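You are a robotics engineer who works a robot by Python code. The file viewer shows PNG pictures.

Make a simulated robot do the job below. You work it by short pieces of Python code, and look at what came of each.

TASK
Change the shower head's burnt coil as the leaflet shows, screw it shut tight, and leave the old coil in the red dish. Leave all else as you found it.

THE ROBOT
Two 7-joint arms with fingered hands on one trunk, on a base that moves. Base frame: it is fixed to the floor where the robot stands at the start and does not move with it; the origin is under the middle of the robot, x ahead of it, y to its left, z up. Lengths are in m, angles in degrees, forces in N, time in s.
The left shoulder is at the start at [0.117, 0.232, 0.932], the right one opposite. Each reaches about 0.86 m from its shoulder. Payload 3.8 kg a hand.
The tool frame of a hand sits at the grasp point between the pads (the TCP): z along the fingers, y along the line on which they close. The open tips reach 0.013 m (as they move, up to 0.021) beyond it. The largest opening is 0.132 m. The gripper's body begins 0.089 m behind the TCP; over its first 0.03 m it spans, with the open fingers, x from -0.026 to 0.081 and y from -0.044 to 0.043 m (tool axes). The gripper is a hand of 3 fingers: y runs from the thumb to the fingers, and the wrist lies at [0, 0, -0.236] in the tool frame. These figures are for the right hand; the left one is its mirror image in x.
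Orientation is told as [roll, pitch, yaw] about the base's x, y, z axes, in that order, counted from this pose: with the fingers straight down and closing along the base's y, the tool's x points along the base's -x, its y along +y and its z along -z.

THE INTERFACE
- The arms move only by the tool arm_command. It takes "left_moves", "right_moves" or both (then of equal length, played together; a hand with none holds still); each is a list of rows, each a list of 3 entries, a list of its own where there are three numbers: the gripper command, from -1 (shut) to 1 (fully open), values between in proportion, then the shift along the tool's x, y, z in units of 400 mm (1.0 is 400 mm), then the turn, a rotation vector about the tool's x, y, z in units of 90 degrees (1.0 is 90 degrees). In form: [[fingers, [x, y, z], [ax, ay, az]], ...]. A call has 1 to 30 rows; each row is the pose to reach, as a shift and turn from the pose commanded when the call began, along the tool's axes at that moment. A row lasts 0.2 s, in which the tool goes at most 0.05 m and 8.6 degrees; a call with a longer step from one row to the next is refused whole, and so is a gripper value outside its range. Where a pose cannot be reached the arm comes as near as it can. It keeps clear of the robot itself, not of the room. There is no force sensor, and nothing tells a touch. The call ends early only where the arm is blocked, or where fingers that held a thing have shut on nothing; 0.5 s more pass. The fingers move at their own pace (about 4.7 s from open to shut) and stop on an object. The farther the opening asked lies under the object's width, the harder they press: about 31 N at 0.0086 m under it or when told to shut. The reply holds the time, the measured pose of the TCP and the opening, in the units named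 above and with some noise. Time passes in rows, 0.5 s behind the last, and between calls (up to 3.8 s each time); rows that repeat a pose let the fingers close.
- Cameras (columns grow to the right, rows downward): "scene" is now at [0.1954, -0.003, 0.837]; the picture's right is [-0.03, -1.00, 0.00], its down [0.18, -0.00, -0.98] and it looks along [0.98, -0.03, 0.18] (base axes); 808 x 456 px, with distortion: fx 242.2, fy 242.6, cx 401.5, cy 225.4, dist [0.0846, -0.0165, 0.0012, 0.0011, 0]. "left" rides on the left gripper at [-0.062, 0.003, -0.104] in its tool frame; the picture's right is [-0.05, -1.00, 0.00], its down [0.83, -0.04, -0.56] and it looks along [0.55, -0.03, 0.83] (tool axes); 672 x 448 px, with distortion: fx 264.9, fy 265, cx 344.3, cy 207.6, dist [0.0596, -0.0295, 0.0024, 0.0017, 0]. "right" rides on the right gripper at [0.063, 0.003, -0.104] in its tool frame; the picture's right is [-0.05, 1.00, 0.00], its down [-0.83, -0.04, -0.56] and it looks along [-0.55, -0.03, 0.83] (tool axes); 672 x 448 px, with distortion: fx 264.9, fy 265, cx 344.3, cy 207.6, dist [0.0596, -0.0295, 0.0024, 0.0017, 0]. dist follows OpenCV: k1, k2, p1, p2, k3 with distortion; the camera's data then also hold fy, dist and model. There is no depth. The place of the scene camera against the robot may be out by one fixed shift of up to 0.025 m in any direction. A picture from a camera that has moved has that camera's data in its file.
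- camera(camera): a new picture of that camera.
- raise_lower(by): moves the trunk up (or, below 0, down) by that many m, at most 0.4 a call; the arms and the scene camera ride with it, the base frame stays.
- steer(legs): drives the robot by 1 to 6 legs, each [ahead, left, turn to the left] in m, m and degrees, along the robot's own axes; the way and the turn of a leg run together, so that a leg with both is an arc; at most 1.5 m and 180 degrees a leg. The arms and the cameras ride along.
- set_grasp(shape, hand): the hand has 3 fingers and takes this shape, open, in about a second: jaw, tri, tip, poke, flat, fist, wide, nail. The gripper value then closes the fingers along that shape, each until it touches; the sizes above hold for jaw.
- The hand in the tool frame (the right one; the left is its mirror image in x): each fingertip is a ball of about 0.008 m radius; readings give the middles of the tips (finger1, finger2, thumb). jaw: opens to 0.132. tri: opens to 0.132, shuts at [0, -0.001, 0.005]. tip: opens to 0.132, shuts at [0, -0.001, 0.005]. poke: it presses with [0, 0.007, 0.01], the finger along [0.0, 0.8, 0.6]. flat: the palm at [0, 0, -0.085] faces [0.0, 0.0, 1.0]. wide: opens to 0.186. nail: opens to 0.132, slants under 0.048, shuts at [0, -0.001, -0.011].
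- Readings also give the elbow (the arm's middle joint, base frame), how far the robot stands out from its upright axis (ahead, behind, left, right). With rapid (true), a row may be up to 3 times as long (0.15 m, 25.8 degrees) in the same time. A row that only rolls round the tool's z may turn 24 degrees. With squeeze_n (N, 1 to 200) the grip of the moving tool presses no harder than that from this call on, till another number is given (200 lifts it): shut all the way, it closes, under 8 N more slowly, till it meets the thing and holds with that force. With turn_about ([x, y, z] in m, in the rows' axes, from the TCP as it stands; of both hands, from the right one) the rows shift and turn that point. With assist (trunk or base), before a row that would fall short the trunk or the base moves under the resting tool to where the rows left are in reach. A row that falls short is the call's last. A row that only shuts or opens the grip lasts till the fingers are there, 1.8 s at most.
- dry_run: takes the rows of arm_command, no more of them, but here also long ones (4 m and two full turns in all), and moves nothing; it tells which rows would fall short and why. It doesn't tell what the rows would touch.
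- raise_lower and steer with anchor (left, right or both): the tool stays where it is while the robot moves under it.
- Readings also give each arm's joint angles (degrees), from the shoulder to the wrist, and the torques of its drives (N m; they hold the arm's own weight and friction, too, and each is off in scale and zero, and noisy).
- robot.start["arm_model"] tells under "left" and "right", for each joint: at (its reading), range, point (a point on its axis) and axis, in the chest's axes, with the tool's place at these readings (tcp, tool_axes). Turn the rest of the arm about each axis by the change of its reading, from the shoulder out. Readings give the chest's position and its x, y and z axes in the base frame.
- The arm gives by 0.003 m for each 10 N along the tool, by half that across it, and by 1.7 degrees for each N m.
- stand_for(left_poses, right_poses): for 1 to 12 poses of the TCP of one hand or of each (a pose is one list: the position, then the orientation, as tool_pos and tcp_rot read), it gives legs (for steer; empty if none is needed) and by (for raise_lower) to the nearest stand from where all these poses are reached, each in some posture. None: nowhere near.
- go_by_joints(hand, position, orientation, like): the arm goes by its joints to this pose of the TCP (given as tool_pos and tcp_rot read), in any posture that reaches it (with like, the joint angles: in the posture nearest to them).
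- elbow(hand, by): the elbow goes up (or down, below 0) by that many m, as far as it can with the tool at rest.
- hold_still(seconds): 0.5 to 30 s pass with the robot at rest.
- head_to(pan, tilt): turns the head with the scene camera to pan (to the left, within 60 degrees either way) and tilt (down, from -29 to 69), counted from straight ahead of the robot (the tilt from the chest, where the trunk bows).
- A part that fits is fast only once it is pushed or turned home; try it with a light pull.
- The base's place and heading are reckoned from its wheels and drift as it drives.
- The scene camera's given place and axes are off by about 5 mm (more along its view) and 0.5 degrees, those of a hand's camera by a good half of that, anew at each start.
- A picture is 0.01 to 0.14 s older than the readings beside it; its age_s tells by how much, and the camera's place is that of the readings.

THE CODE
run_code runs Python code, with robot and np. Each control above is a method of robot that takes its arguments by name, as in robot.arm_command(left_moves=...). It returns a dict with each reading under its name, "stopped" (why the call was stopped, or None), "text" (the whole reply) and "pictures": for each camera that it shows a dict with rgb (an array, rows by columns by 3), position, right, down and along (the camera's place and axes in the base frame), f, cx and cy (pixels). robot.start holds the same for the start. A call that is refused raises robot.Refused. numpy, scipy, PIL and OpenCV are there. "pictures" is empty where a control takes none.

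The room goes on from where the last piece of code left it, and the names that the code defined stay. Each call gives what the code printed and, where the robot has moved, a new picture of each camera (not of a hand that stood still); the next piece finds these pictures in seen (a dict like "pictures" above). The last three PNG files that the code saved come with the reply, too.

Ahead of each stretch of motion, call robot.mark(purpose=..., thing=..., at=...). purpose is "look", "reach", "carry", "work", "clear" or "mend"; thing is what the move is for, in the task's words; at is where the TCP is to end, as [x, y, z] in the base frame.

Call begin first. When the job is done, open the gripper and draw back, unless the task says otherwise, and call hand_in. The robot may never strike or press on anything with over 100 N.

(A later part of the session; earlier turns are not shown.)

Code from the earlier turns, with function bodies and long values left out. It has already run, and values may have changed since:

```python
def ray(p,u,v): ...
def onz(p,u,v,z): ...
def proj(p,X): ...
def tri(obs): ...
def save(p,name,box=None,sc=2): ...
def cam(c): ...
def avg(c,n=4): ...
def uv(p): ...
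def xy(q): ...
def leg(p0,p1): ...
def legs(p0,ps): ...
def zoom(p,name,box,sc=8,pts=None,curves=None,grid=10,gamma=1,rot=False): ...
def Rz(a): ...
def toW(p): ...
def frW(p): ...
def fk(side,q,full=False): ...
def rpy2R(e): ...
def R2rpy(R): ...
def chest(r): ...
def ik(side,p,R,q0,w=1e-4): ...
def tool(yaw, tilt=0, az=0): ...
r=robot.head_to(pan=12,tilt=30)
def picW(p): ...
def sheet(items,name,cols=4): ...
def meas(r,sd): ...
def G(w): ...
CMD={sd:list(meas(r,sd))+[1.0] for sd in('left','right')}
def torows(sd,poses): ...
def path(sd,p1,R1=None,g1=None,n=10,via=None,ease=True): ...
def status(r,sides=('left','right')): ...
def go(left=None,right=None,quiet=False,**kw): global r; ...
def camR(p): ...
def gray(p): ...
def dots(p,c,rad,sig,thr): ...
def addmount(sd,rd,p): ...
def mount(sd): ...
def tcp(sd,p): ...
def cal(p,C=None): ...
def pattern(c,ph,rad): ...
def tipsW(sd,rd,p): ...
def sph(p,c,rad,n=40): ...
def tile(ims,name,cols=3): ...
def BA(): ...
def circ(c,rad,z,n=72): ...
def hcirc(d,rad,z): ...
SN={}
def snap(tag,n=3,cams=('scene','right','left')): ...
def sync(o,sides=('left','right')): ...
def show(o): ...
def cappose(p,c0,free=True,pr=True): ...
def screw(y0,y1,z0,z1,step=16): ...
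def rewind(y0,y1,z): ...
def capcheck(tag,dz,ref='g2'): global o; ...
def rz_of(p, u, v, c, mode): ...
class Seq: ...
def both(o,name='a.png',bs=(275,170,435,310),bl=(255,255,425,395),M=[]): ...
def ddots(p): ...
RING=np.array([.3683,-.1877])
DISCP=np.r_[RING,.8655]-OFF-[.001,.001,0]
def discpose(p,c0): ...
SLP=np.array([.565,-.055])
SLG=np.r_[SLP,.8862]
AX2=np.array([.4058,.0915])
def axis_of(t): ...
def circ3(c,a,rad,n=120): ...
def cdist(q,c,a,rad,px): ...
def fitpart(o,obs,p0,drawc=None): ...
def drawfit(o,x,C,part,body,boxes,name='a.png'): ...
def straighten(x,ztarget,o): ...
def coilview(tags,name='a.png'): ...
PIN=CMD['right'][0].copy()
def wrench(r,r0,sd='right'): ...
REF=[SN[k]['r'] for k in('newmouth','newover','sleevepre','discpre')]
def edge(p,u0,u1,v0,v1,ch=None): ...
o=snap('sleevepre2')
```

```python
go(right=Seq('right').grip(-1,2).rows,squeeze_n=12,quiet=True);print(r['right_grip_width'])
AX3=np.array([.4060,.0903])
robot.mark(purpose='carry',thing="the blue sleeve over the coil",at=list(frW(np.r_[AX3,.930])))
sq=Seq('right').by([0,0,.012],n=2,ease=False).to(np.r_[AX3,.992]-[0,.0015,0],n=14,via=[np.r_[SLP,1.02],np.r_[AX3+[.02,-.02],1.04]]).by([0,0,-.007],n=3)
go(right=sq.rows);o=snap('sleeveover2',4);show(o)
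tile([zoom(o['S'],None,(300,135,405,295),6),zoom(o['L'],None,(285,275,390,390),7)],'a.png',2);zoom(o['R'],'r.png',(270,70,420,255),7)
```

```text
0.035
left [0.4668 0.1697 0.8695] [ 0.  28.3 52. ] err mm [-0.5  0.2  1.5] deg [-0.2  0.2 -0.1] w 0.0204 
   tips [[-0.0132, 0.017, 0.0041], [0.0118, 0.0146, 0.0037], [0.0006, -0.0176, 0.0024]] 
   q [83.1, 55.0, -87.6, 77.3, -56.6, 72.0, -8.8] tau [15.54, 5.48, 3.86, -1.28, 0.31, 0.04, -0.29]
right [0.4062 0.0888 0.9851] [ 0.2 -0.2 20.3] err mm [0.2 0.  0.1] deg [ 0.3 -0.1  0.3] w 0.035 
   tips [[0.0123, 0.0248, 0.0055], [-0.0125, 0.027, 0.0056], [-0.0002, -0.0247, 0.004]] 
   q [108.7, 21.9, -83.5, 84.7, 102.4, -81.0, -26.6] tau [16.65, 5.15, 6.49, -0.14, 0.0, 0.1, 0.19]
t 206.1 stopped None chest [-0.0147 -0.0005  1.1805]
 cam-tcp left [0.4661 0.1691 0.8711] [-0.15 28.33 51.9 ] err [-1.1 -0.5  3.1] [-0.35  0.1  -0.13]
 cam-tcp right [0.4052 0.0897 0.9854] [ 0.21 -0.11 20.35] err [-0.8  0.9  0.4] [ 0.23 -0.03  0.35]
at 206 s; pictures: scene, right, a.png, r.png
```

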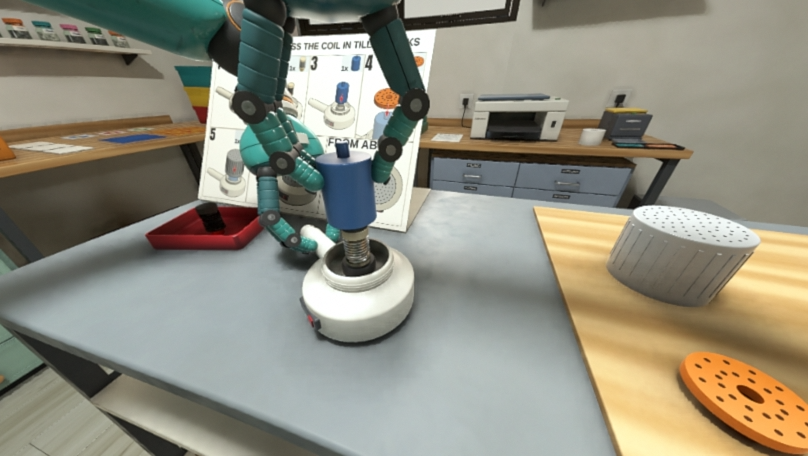

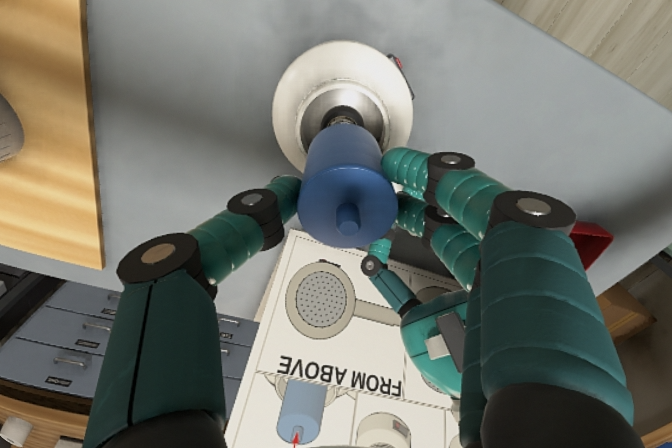

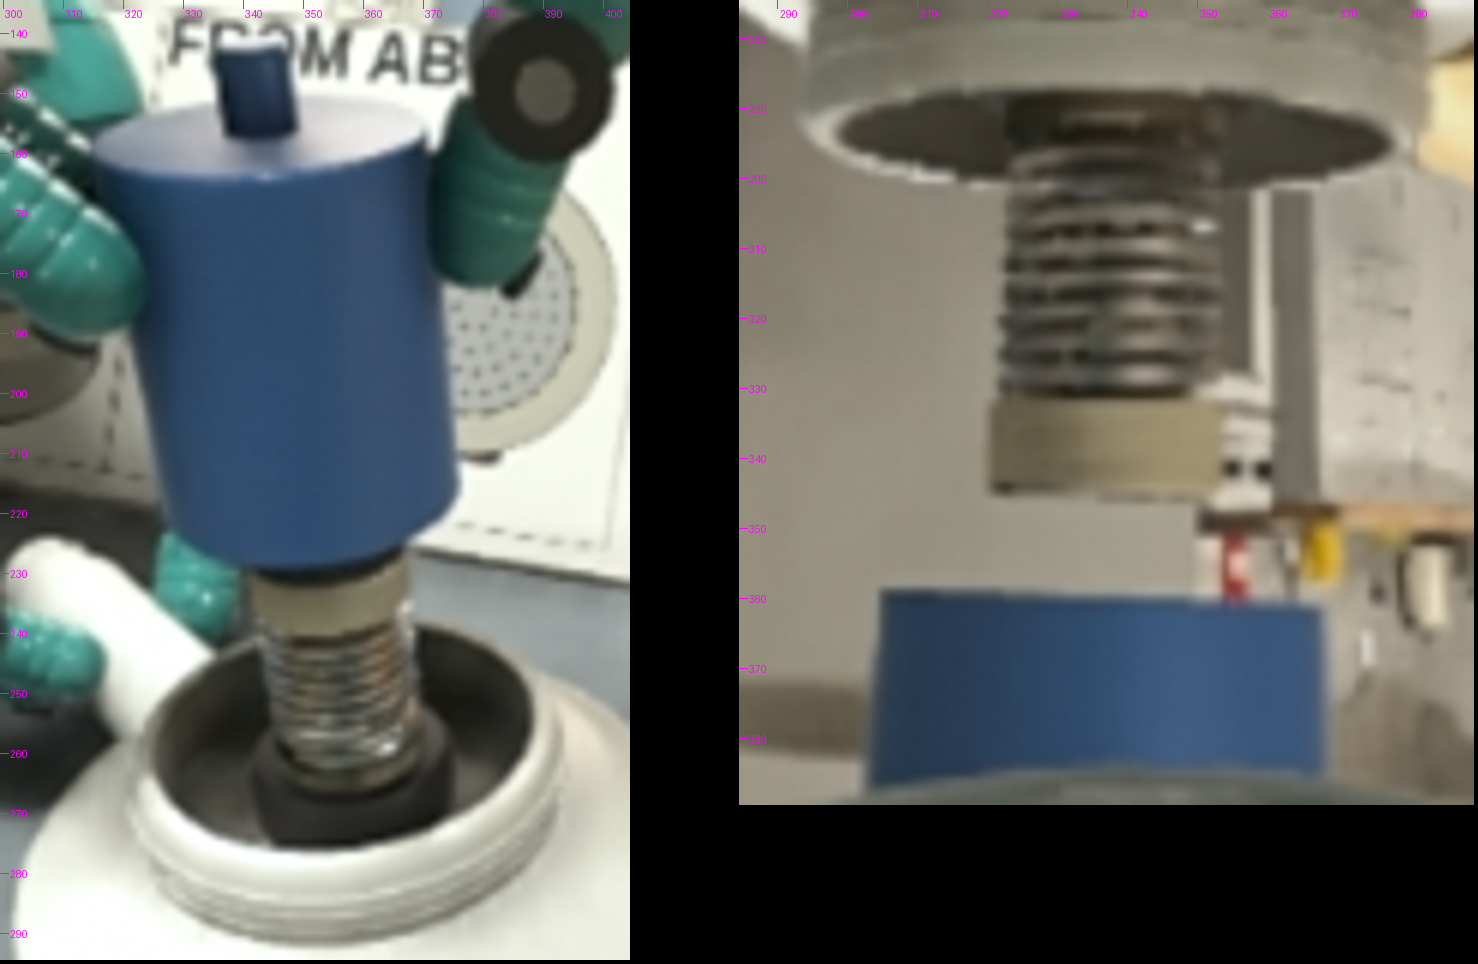

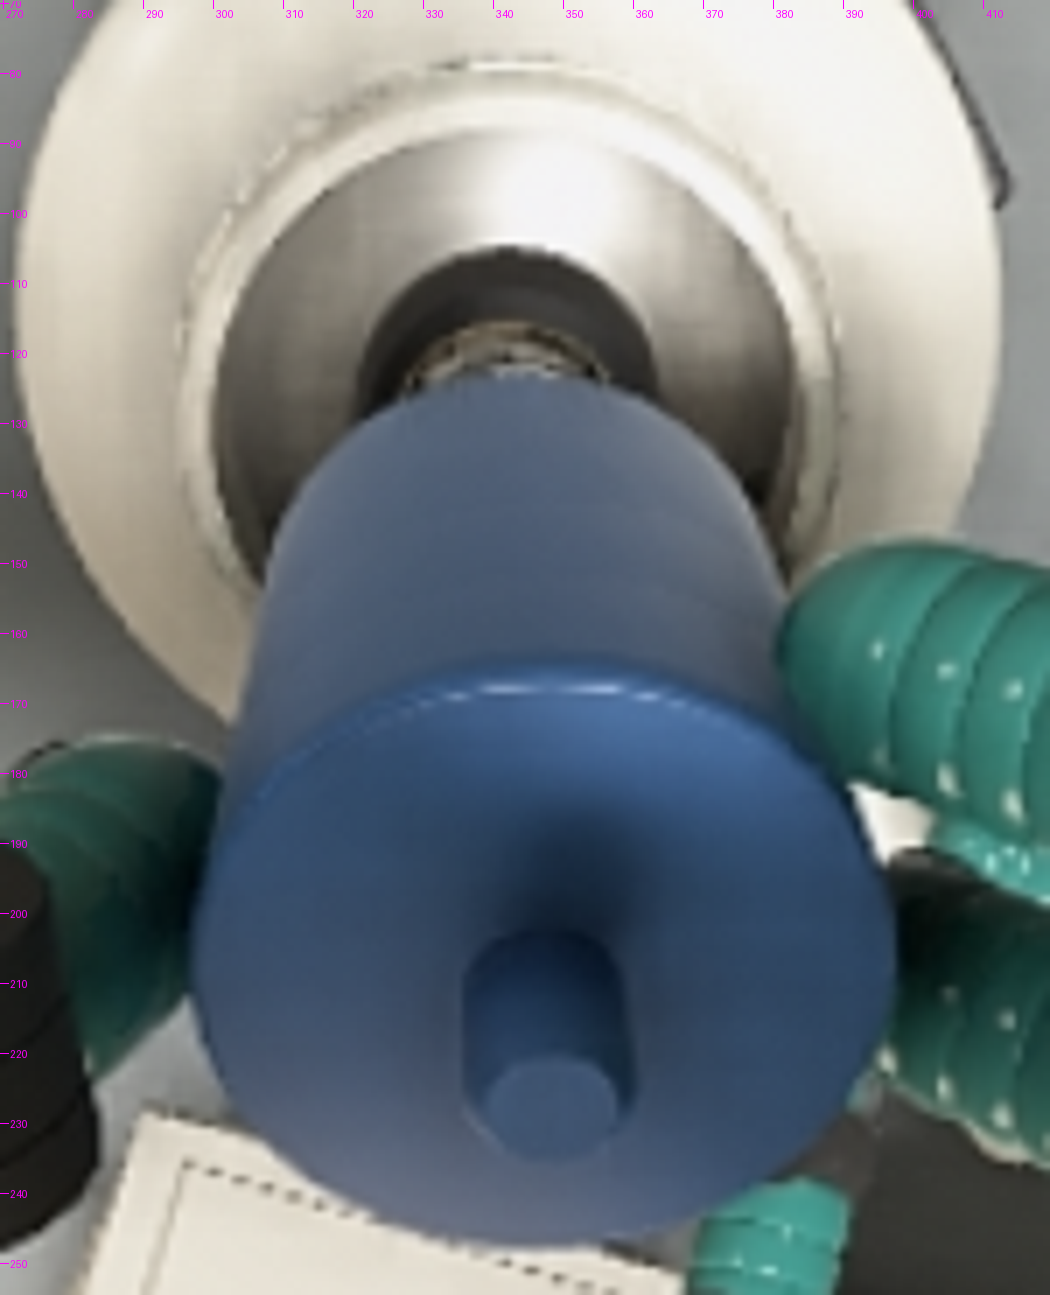

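```python
obs=[('R','b',.030,.900,[(299.8,129),(341,87.6),(383.6,127)]),('R','b',.0165,.886,[(342,104.7)]),
('R','p',.0212,0,[(343.5,123)]),('R','p',.0212,None,[(306.6,155),(381.3,155)]),('R','p',.0212,.052,[(297,205),(397.5,205),(347.5,247.5),(347.5,163.5)]),
('S','b',.030,.900,[(353,276.3),(324.8,260),(388.3,254)]),('S','b',.0116,None,[(342,235),(368,231)]),
('S','p',.0212,.052,[(314.7,159),(370.7,156.5),(344,150.3)]),('S','p',.0212,0,[(350,229.3)]),('S','p',.0212,None,[(326,214),(375.3,208)]),
('L','b',.030,.900,[(298.3,293.5),(378,295.3),(337,287.3)]),('L','b',.0116,None,[(320.3,338),(353.5,338)]),('L','p',.0212,None,[(304.6,362),(367.8,364),(303,382),(368.4,382)]),('L','p',.0212,0,[(336,359.8)])]
x,C=fitpart(o,obs,np.r_[AX3,.941])
p,R=straighten(x,.905,o);print(p-CMD['right'][0])
if np.linalg.norm((p-CMD['right'][0])[:2])<.004:
    go(right=Seq('right').to(p+[0,0,.029],R,n=2,ease=False).to(p,n=6).rows);o=snap('sleevemouth',4);show(o)
    tile([zoom(o['S'],None,(305,170,405,295),7),zoom(o['L'],None,(285,275,390,395),7)],'a.png',2);zoom(o['R'],'r.png',(270,70,420,255),7)
```

```text
body [0.405 0.09 ] part [0.4064 0.0915 0.9412] off mm [1.3865 1.5744] +- [0.2296 0.2393] lean [-0.16  1.58] +- [0.25 0.28] 
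 cam shifts [ 0.2 -0.1  0.2 -1.3 -0.1 -0.6  0.1  0.9 -1.5] res [-0.2  0.1 -0.8  0.1  0.   0.3 -0.1 -0.4  0.1  0.2 -0.  -0.2  0.5 -0.5
  0.2  0.2 -0.3  0.6  0.7  0.7 -0.1 -0.2 -0.1  0.1 -0.   0.1  0.1 -0.
 -0.5 -0.3 -0.1 -0.1]
[-0.0013 -0.0028 -0.0363]
left [0.4668 0.1697 0.8694] [ 0.  28.3 52. ] err mm [-0.5  0.2  1.4] deg [-0.2  0.2 -0.1] w 0.0204 
   tips [[-0.0132, 0.017, 0.0041], [0.0118, 0.0146, 0.0037], [0.0006, -0.0176, 0.0024]] 
   q [83.1, 55.0, -87.6, 77.3, -56.6, 72.0, -8.8] tau [15.9, 5.41, 3.89, -1.01, 0.32, 0.06, -0.32]
right [0.4054 0.0868 0.9494] [ 1.6 -0.3 20.4] err mm [0.7 0.8 0.7] deg [0.  0.1 0.4] w 0.0345 
   tips [[0.0113, 0.0238, 0.0054], [-0.0123, 0.0261, 0.0051], [0.0001, -0.0261, 0.0041]] 
   q [104.8, 21.9, -85.0, 86.0, 99.0, -77.5, -26.2] tau [17.05, 5.15, 6.59, 0.35, -0.01, 0.19, 0.2]
t 208.0 stopped None chest [-0.0147 -0.0005  1.1805]
 cam-tcp left [0.4661 0.169  0.871 ] [-0.14 28.34 51.9 ] err [-1.2 -0.5  3. ] [-0.35  0.11 -0.13]
 cam-tcp right [0.4059 0.0879 0.9483] [ 1.52 -0.36 20.4 ] err [ 1.1  1.8 -0.4] [-0.02  0.02  0.41]
at 208 s; pictures: scene, right, a.png, r.png
```

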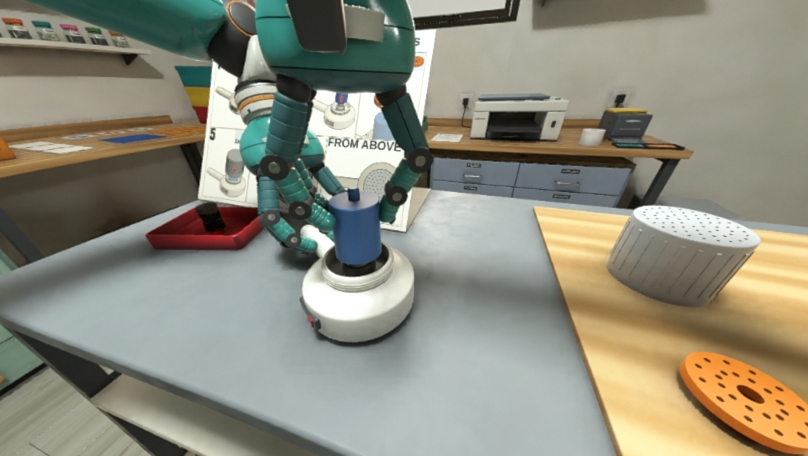

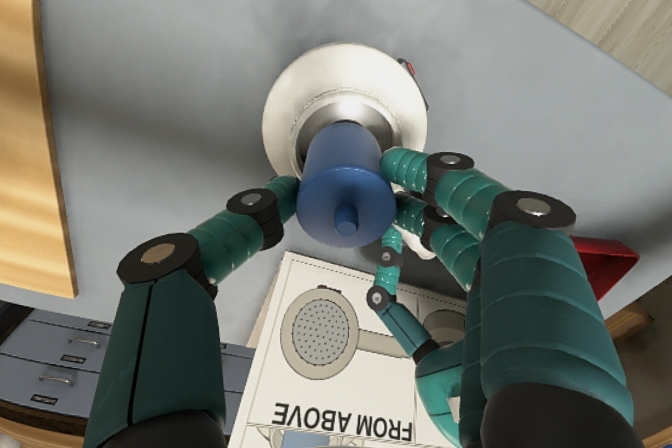

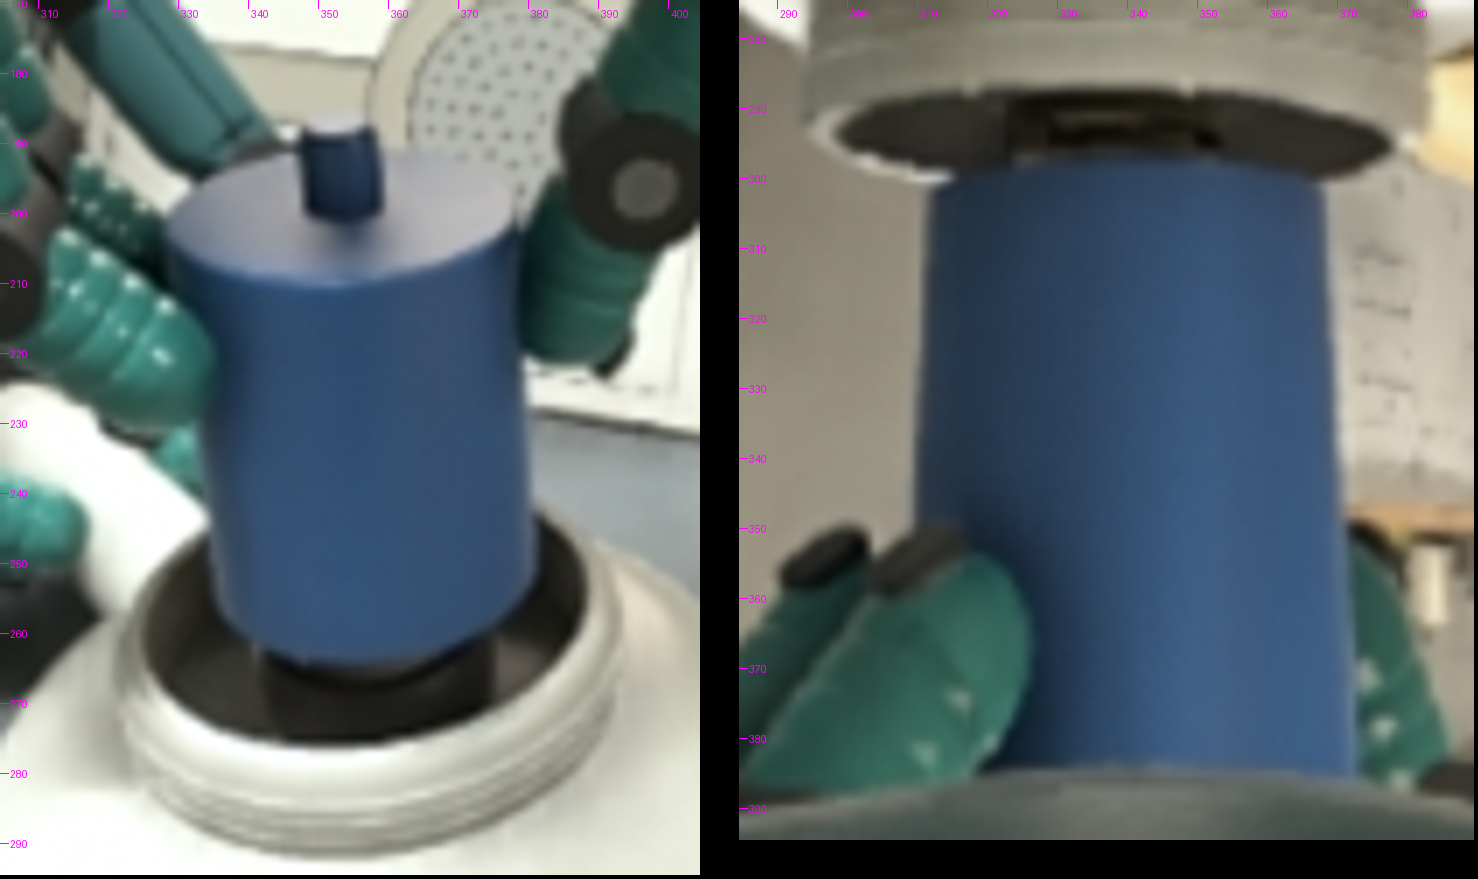

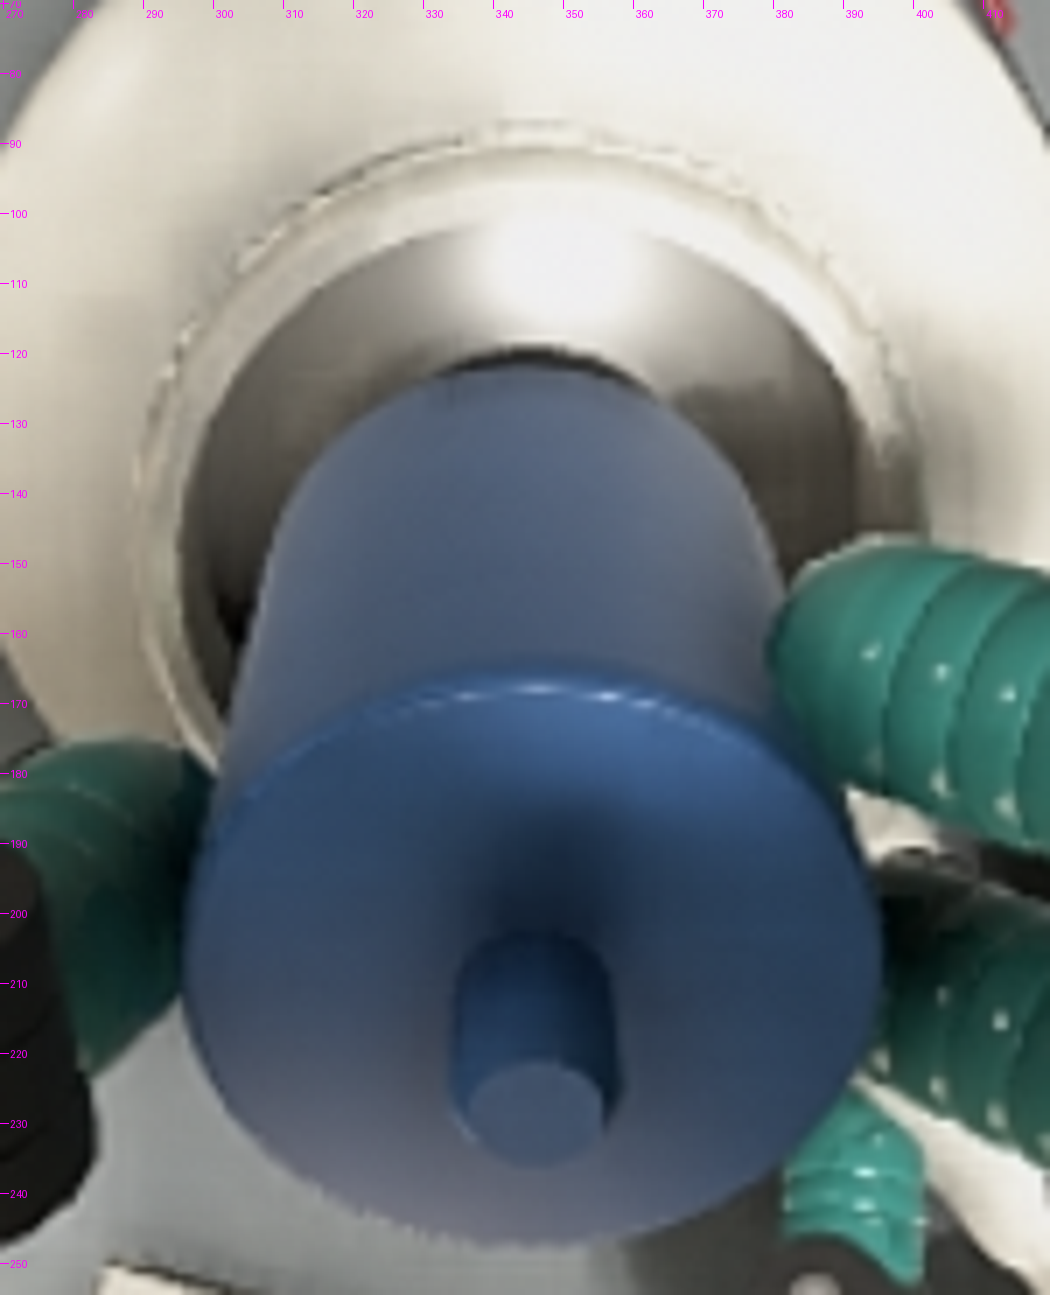

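```python
obs=[('R','b',.030,.900,[(295,149),(343,100.7)]),('R','b',.0165,.886,[(345,118.7)]),
('R','p',.0212,0,[(343,121.7)]),('R','p',.0212,None,[(306.8,155),(380.3,150)]),('R','p',.0212,.052,[(295.3,205),(395.6,205),(345.5,247.7),(345.5,163.7)]),
('S','b',.030,.900,[(353,276.3),(324.8,260),(388.3,254)]),
('S','p',.0212,.052,[(328,202),(378.2,198.5)]),('S','p',.0212,0,[(356,264.3)]),('S','p',.0212,None,[(334.6,248),(380.7,240)]),
('L','b',.030,.900,[(298.3,293.5),(378,295.3),(337,287.3)]),('L','p',.0212,None,[(311.5,303),(368.3,304),(309.6,345),(372.8,382)]),('L','p',.0212,0,[(340,296.7)])]
x,C=fitpart(o,obs,np.r_[AX3,.905])
p,R=straighten(x,.8858,o);print(p-CMD['right'][0])
if np.linalg.norm((p-CMD['right'][0])[:2])<.004:
    go(right=Seq('right').to(p+[0,0,.015],R,n=2,ease=False).to(p,n=6,ease=False).rows);o=snap('sleevein',4);show(o);print(wrench(r,REF).round(1))
    tile([zoom(SN[k]['S'],None,(310,195,400,295),6) for k in('discover','sleevein')]+[zoom(SN[k]['L'],None,(290,280,380,385),6) for k in('discover','sleevein')],'a.png',2)
    tile([zoom(SN[k]['R'],None,(260,80,430,260),4.5) for k in('sleevepre','sleevein')],'r.png',2)
```

```text
body [0.4051 0.0904] part [0.4064 0.0894 0.9045] off mm [ 1.3059 -0.9746] +- [0.2383 0.2513] lean [ 1.24 -0.53] +- [0.25 0.28] 
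 cam shifts [ 0.1  0.   0.1 -0.9 -1.3 -0.6 -0.1  1.1 -1.6] res [ 0.2 -0.3  0.3  0.1 -0.  -0.  -0.6 -0.3  0.6  0.3  0.1  0.2 -0.2 -0.
 -0.1  0.   0.2  0.6 -0.1 -0.  -0.1  0.1 -0.4 -0.3  0.2 -0. ]
[-0.0023  0.0014 -0.0187]
left [0.4668 0.1697 0.8695] [-0.1 28.3 52. ] err mm [-0.5  0.2  1.5] deg [-0.3  0.1 -0.1] w 0.0198 
   tips [[-0.0132, 0.017, 0.0041], [0.0118, 0.0146, 0.0037], [0.0006, -0.0176, 0.0024]] 
   q [83.1, 55.0, -87.5, 77.4, -56.6, 71.9, -8.8] tau [15.17, 4.82, 4.14, -1.07, 0.29, 0.02, -0.3]
right [0.4028 0.0884 0.9307] [ 0.9 -1.3 20.3] err mm [0.3 1.  0.7] deg [0.2 0.2 0.3] w 0.0345 
   tips [[0.0113, 0.0238, 0.0054], [-0.0123, 0.0261, 0.0051], [0.0001, -0.0261, 0.0041]] 
   q [104.5, 21.0, -87.5, 87.2, 97.1, -74.9, -24.3] tau [16.62, 4.28, 6.43, 0.0, 0.03, 0.0, 0.17]
t 209.9 stopped None chest [-0.0145 -0.0005  1.1804]
 cam-tcp left [0.4661 0.1691 0.871 ] [-0.17 28.34 51.91] err [-1.2 -0.4  3. ] [-0.36  0.09 -0.1 ]
 cam-tcp right [0.4021 0.0894 0.9298] [ 0.92 -1.33 20.28] err [-0.4  2.  -0.1] [0.27 0.15 0.28]
[ 0.5  0.4 -0.2]
at 210 s; pictures: scene, right, a.png, r.png
```

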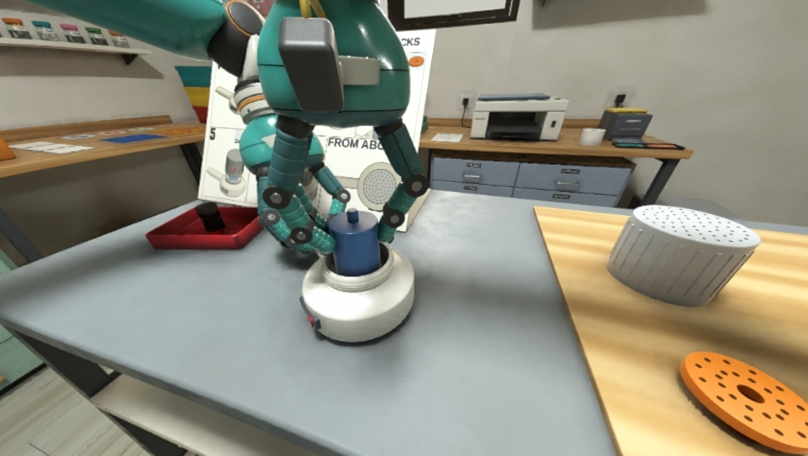

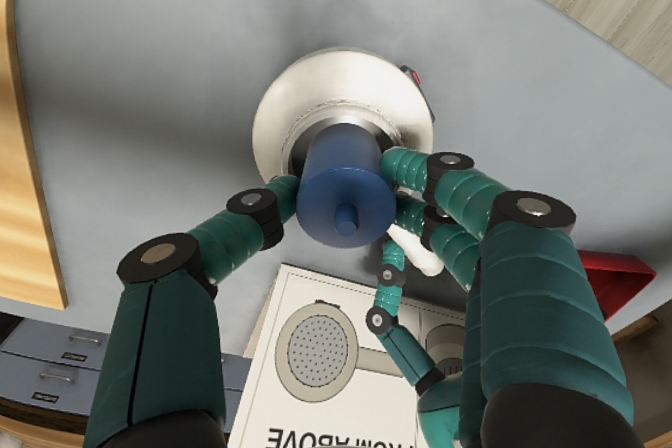

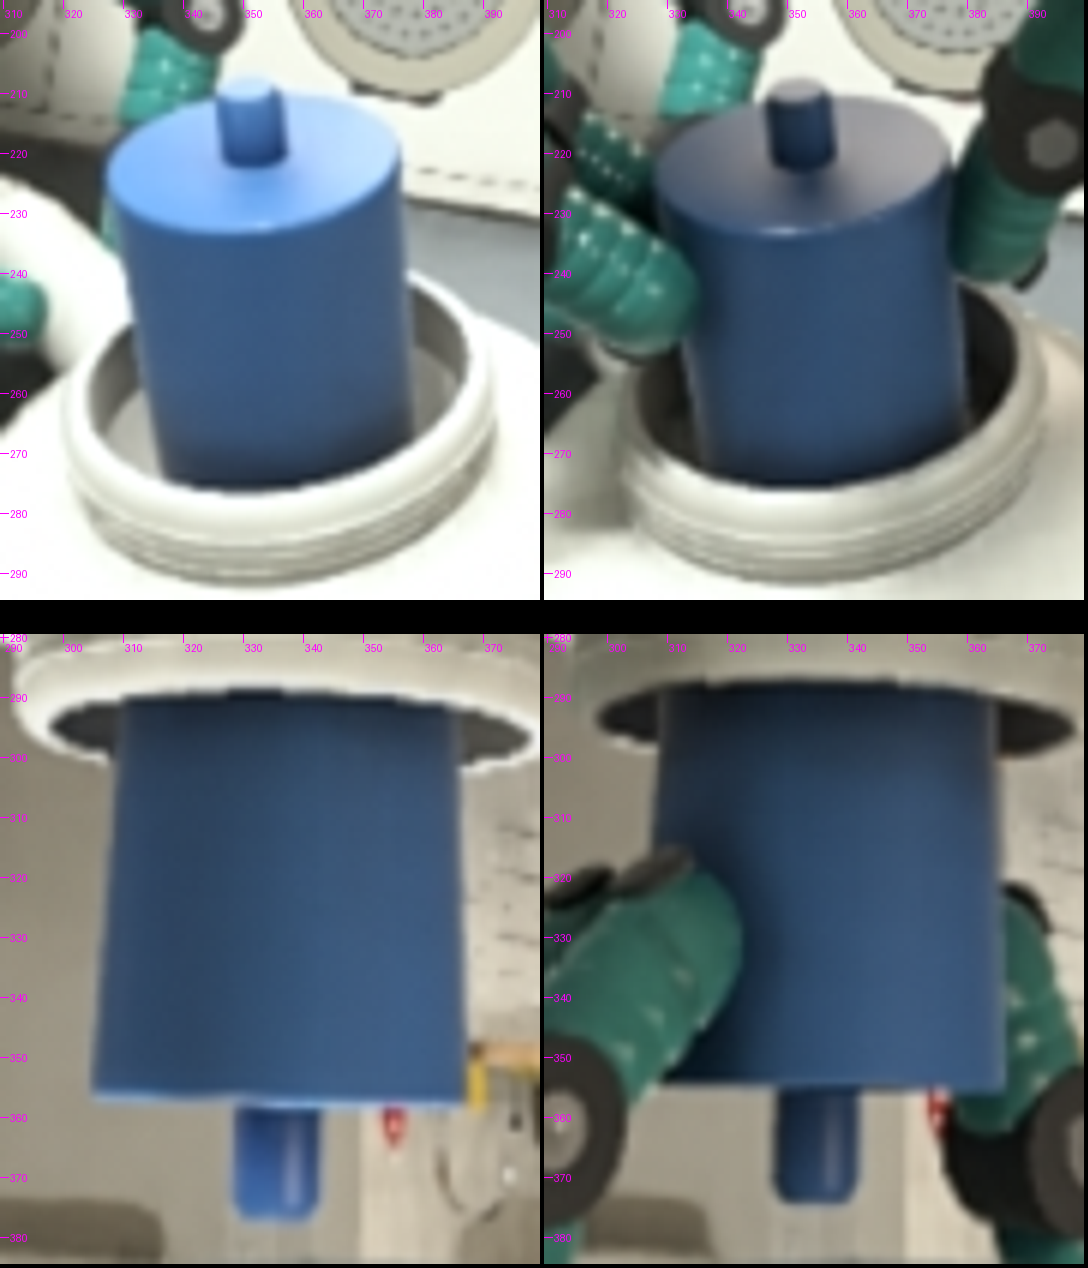

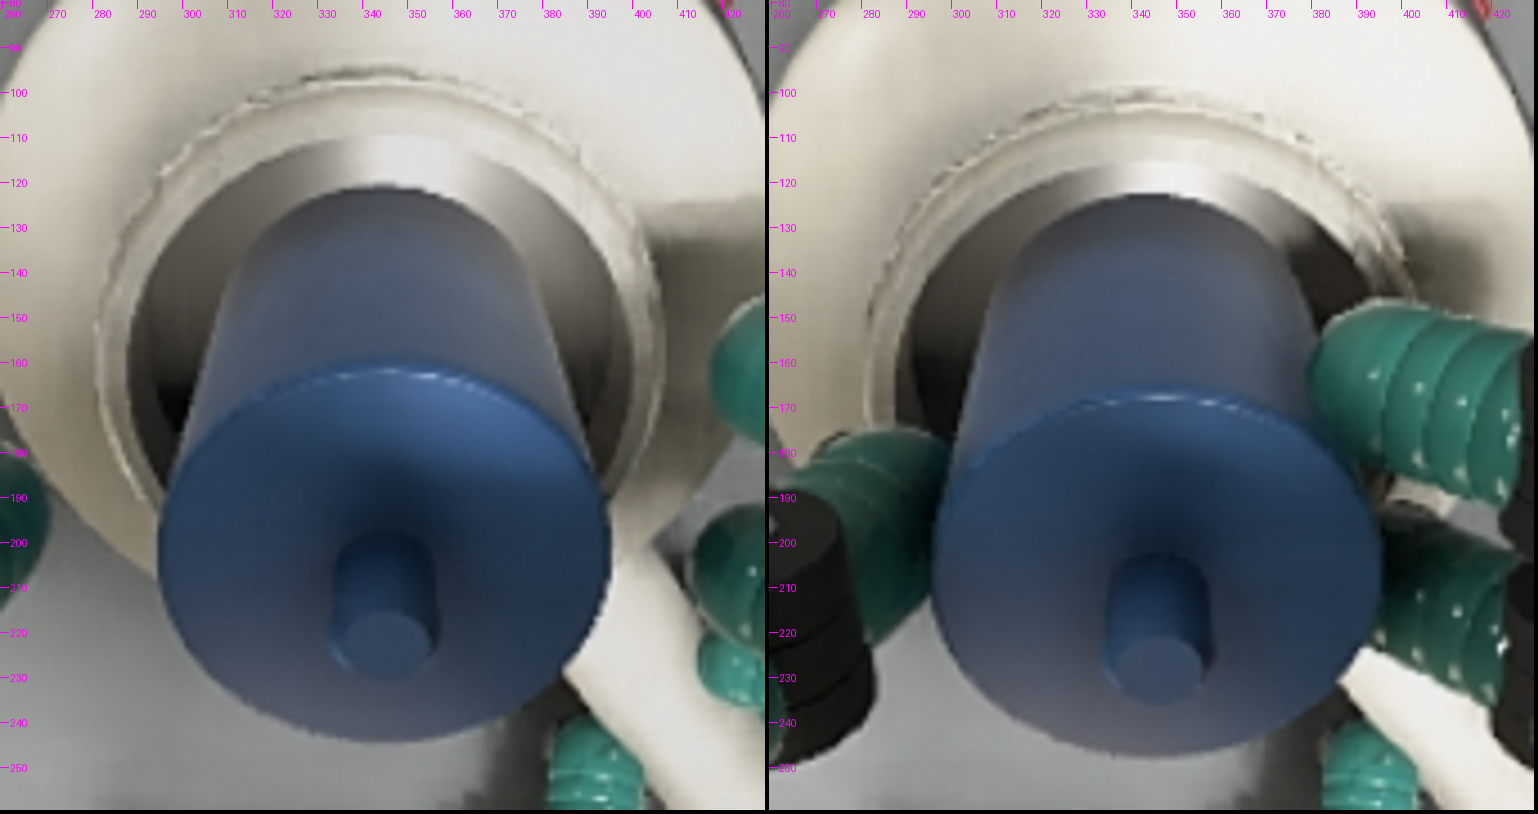

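```python
go(right=Seq('right').by([.0012,.0002,0]).by([0,0,-.0013]).rows,quiet=True);print(wrench(r,REF).round(1))
robot.mark(purpose='clear',thing="the blue sleeve",at=list(frW(CMD['right'][0]+[0,0,.045])))
go(right=Seq('right').grip(G(.066)).by([0,0,.045],n=4,ease=False).rows,quiet=True)
oc=snap('sleeveleft2',4)
tile([zoom(SN[k]['S'],None,(310,195,400,295),6) for k in('discover','sleeveleft2')]+[zoom(SN[k]['L'],None,(290,280,380,385),6) for k in('discover','sleeveleft2')],'a.png',2)
zoom(oc['R'],'b.png',(280,75,410,215),8)
robot.mark(purpose='reach',thing="the orange disc",at=list(frW(DISCP)))
go(right=Seq('right').to(DISCP+[0,0,.014],tool(20),G(.076),n=15,via=[[.40,.03,1.0],np.r_[RING,1.0],np.r_[RING,.93]]).to(DISCP,n=4).rows)
o=snap('discpre2');show(o);discpose(o['R'],np.r_[RING+[0,.0015],.865])
```

```text
[-0.4 -0.5  3. ]
left [0.4669 0.1697 0.8695] [-0.1 28.3 52. ] err mm [-0.4  0.1  1.5] deg [-0.3  0.1 -0.1] w 0.0202 
   tips [[-0.0132, 0.017, 0.0041], [0.0118, 0.0146, 0.0037], [0.0006, -0.0176, 0.0024]] 
   q [83.1, 55.0, -87.5, 77.4, -56.6, 72.0, -8.8] tau [15.61, 5.46, 3.54, -0.61, 0.37, 0.09, -0.34]
right [ 0.368  -0.1884  0.8634] [ 0.5 -0.1 20.4] err mm [ 0.7  1.  -2.1] deg [0.5 0.1 0.4] w 0.0755 
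   tips [[0.0114, 0.0458, 0.0056], [-0.012, 0.0462, 0.0041], [0.0003, -0.0471, 0.0042]] 
   q [88.2, 64.6, -93.7, 121.0, 83.5, -67.3, -34.8] tau [13.63, 3.72, 5.66, 1.81, -0.11, 0.06, 0.26]
t 217.1 stopped None chest [-0.0145 -0.0006  1.1804]
 cam-tcp left [0.4662 0.1691 0.871 ] [-0.17 28.36 51.9 ] err [-1.1 -0.5  3. ] [-0.38  0.1  -0.12]
 cam-tcp right [ 0.369  -0.1884  0.8639] [ 0.5  -0.17 20.31] err [ 1.7  1.  -1.6] [0.52 0.02 0.31]
 disc [ 0.3689 -0.1865  0.8644] [21.2 -0.2  0.2] n 24 rms 0.06 in tool mm [-0.63  1.84 -0.52] tilt [0.1 0.3 0. ]
at 217 s; pictures: scene, right, a.png, b.png
```

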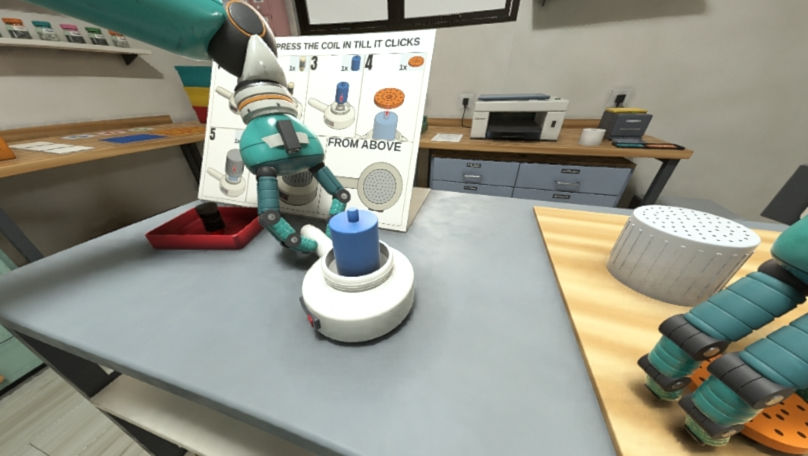

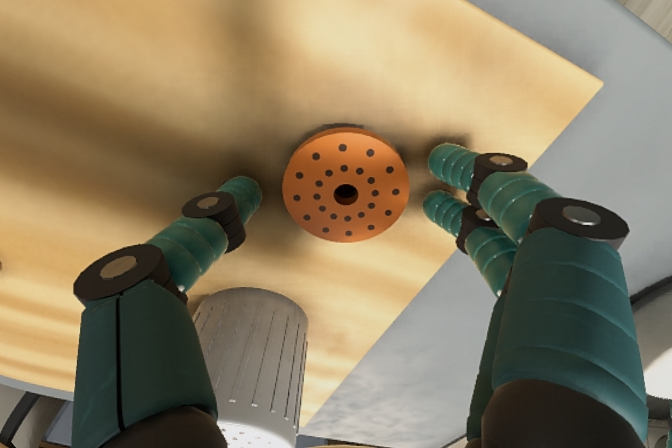

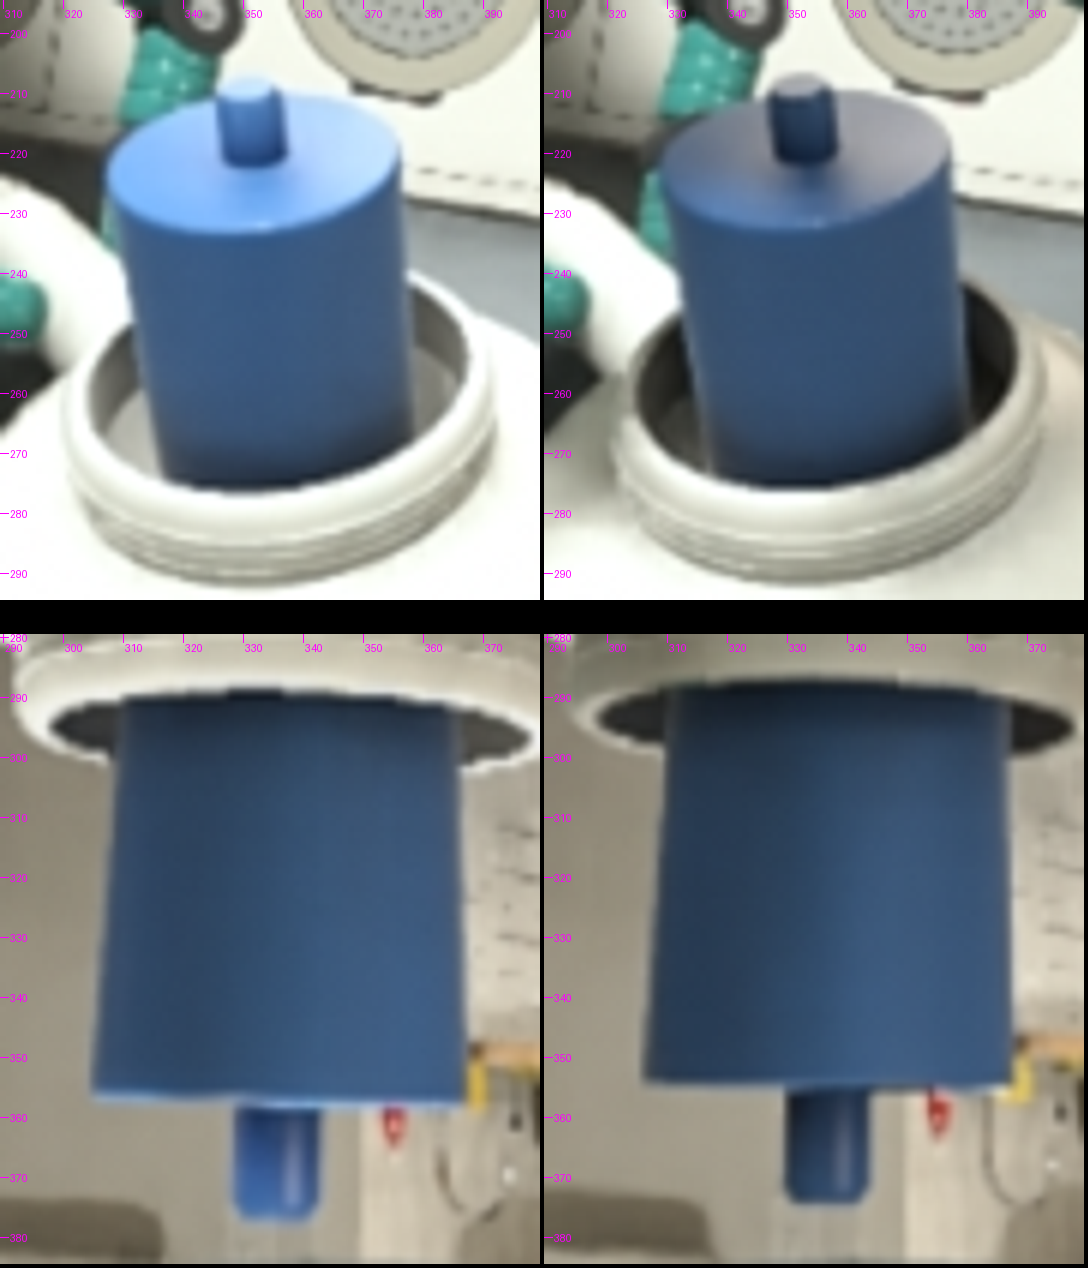

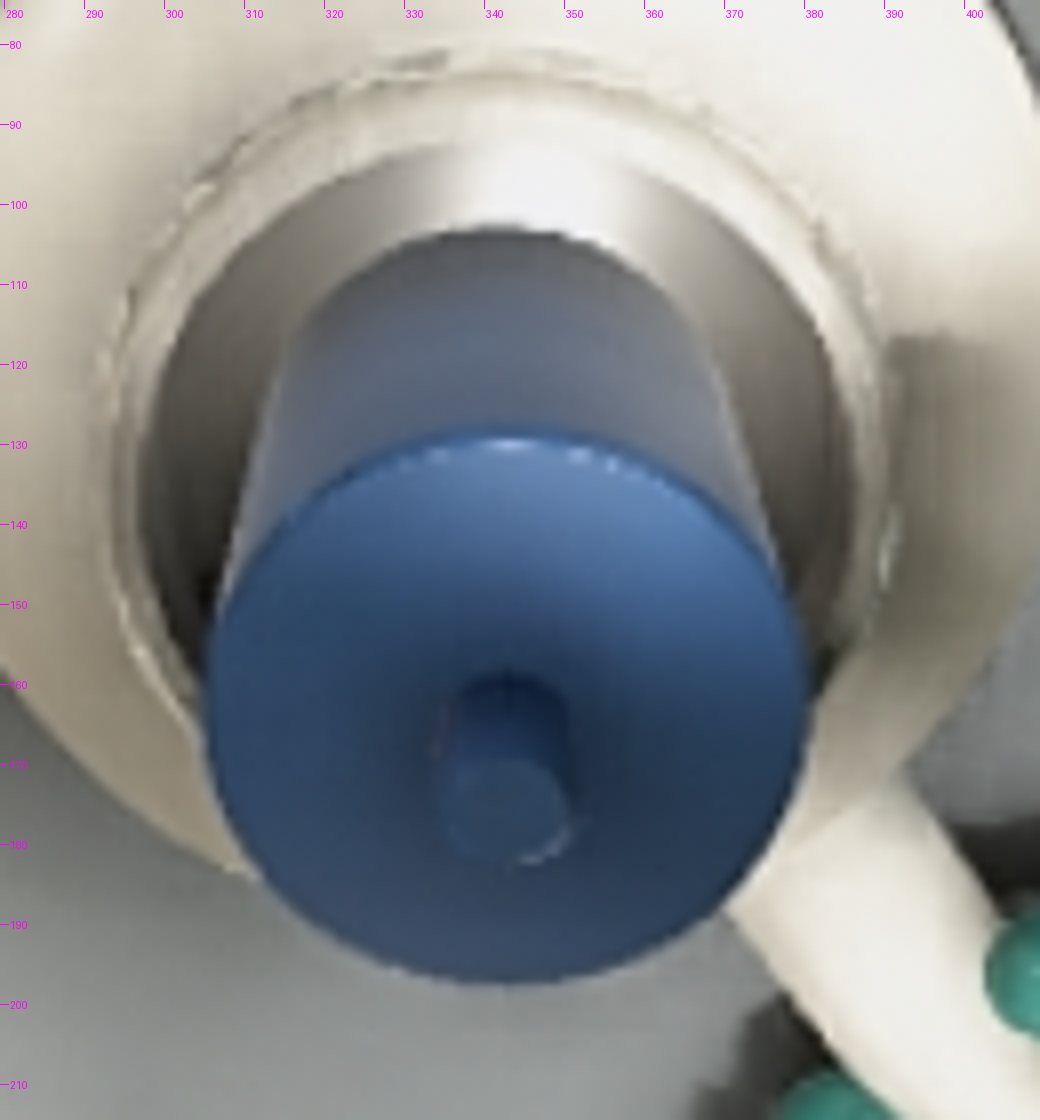

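```python
go(right=Seq('right').by([-.0005,.0009,.0009]).grip(-1,2).rows,squeeze_n=10,quiet=True);print(r['right_grip_width'])
o=snap('discgrip2',cams=('right',));y,dt=discpose(o['R'],np.r_[RING+[0,.0015],.865])
if abs(dt[2]-.0005)<.002 and np.hypot(*y[4:])<4:
    robot.mark(purpose='carry',thing="the orange disc onto the sleeve's peg",at=list(frW(np.r_[AX3,.946])))
    tgt=np.r_[.4052,.0902,.9615]-tool(20)@np.r_[dt[:2],0]-[0,.0010,0]
    sq=Seq('right').by([0,0,.012],n=2,ease=False).to(tgt+[0,0,.008],n=15,via=[np.r_[RING,.99],np.r_[AX3+[0,-.02],1.01]]).to(tgt,n=3)
    go(right=sq.rows);o=snap('discover2',4);show(o);y,dt=discpose(o['R'],np.r_[AX3,.9615])
    tile([zoom(o['S'],None,(305,175,405,250),8),zoom(o['L'],None,(285,320,390,395),7)],'a.png',2);zoom(o['R'],'r.png',(270,75,420,255),7,gamma=.7)
```

```text
0.0474
 disc [ 0.3681 -0.1843  0.8652] [20.8 -0.7  0.4] n 24 rms 0.06 in tool mm [-1.88  1.33 -0.09] tilt [0.5 0.6 0. ]
left [0.4669 0.1697 0.8695] [-0.1 28.3 52. ] err mm [-0.4  0.1  1.5] deg [-0.3  0.1 -0.1] w 0.0197 
   tips [[-0.0132, 0.017, 0.0041], [0.0118, 0.0146, 0.0037], [0.0006, -0.0176, 0.0024]] 
   q [83.1, 55.0, -87.5, 77.4, -56.6, 72.0, -8.8] tau [15.69, 4.76, 3.79, -0.81, 0.26, 0.09, -0.26]
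right [0.4051 0.0888 0.9613] [ 0.5 -0.2 20.4] err mm [ 1.2  1.5 -0.2] deg [ 0.5 -0.   0.4] w 0.0474 
   tips [[0.0122, 0.0308, 0.0057], [-0.0123, 0.0315, 0.0048], [0.0004, -0.032, 0.0045]] 
   q [106.8, 21.4, -85.1, 85.3, 100.7, -78.8, -26.2] tau [16.1, 4.47, 6.4, -0.58, -0.05, 0.15, 0.17]
t 223.5 stopped None chest [-0.0146 -0.0005  1.1804]
 cam-tcp left [0.4662 0.1691 0.871 ] [-0.18 28.36 51.9 ] err [-1.1 -0.5  3. ] [-0.38  0.1  -0.11]
 cam-tcp right [0.4046 0.0892 0.9612] [ 0.51 -0.11 20.41] err [ 0.7  1.9 -0.3] [0.52 0.08 0.41]
 disc [0.406  0.0911 0.9612] [20.8 -0.5  0.6] n 24 rms 0.07 in tool mm [-1.96  1.26 -0.03] tilt [0.2 0.7 0. ]
at 223 s; pictures: scene, right, a.png, r.png
```

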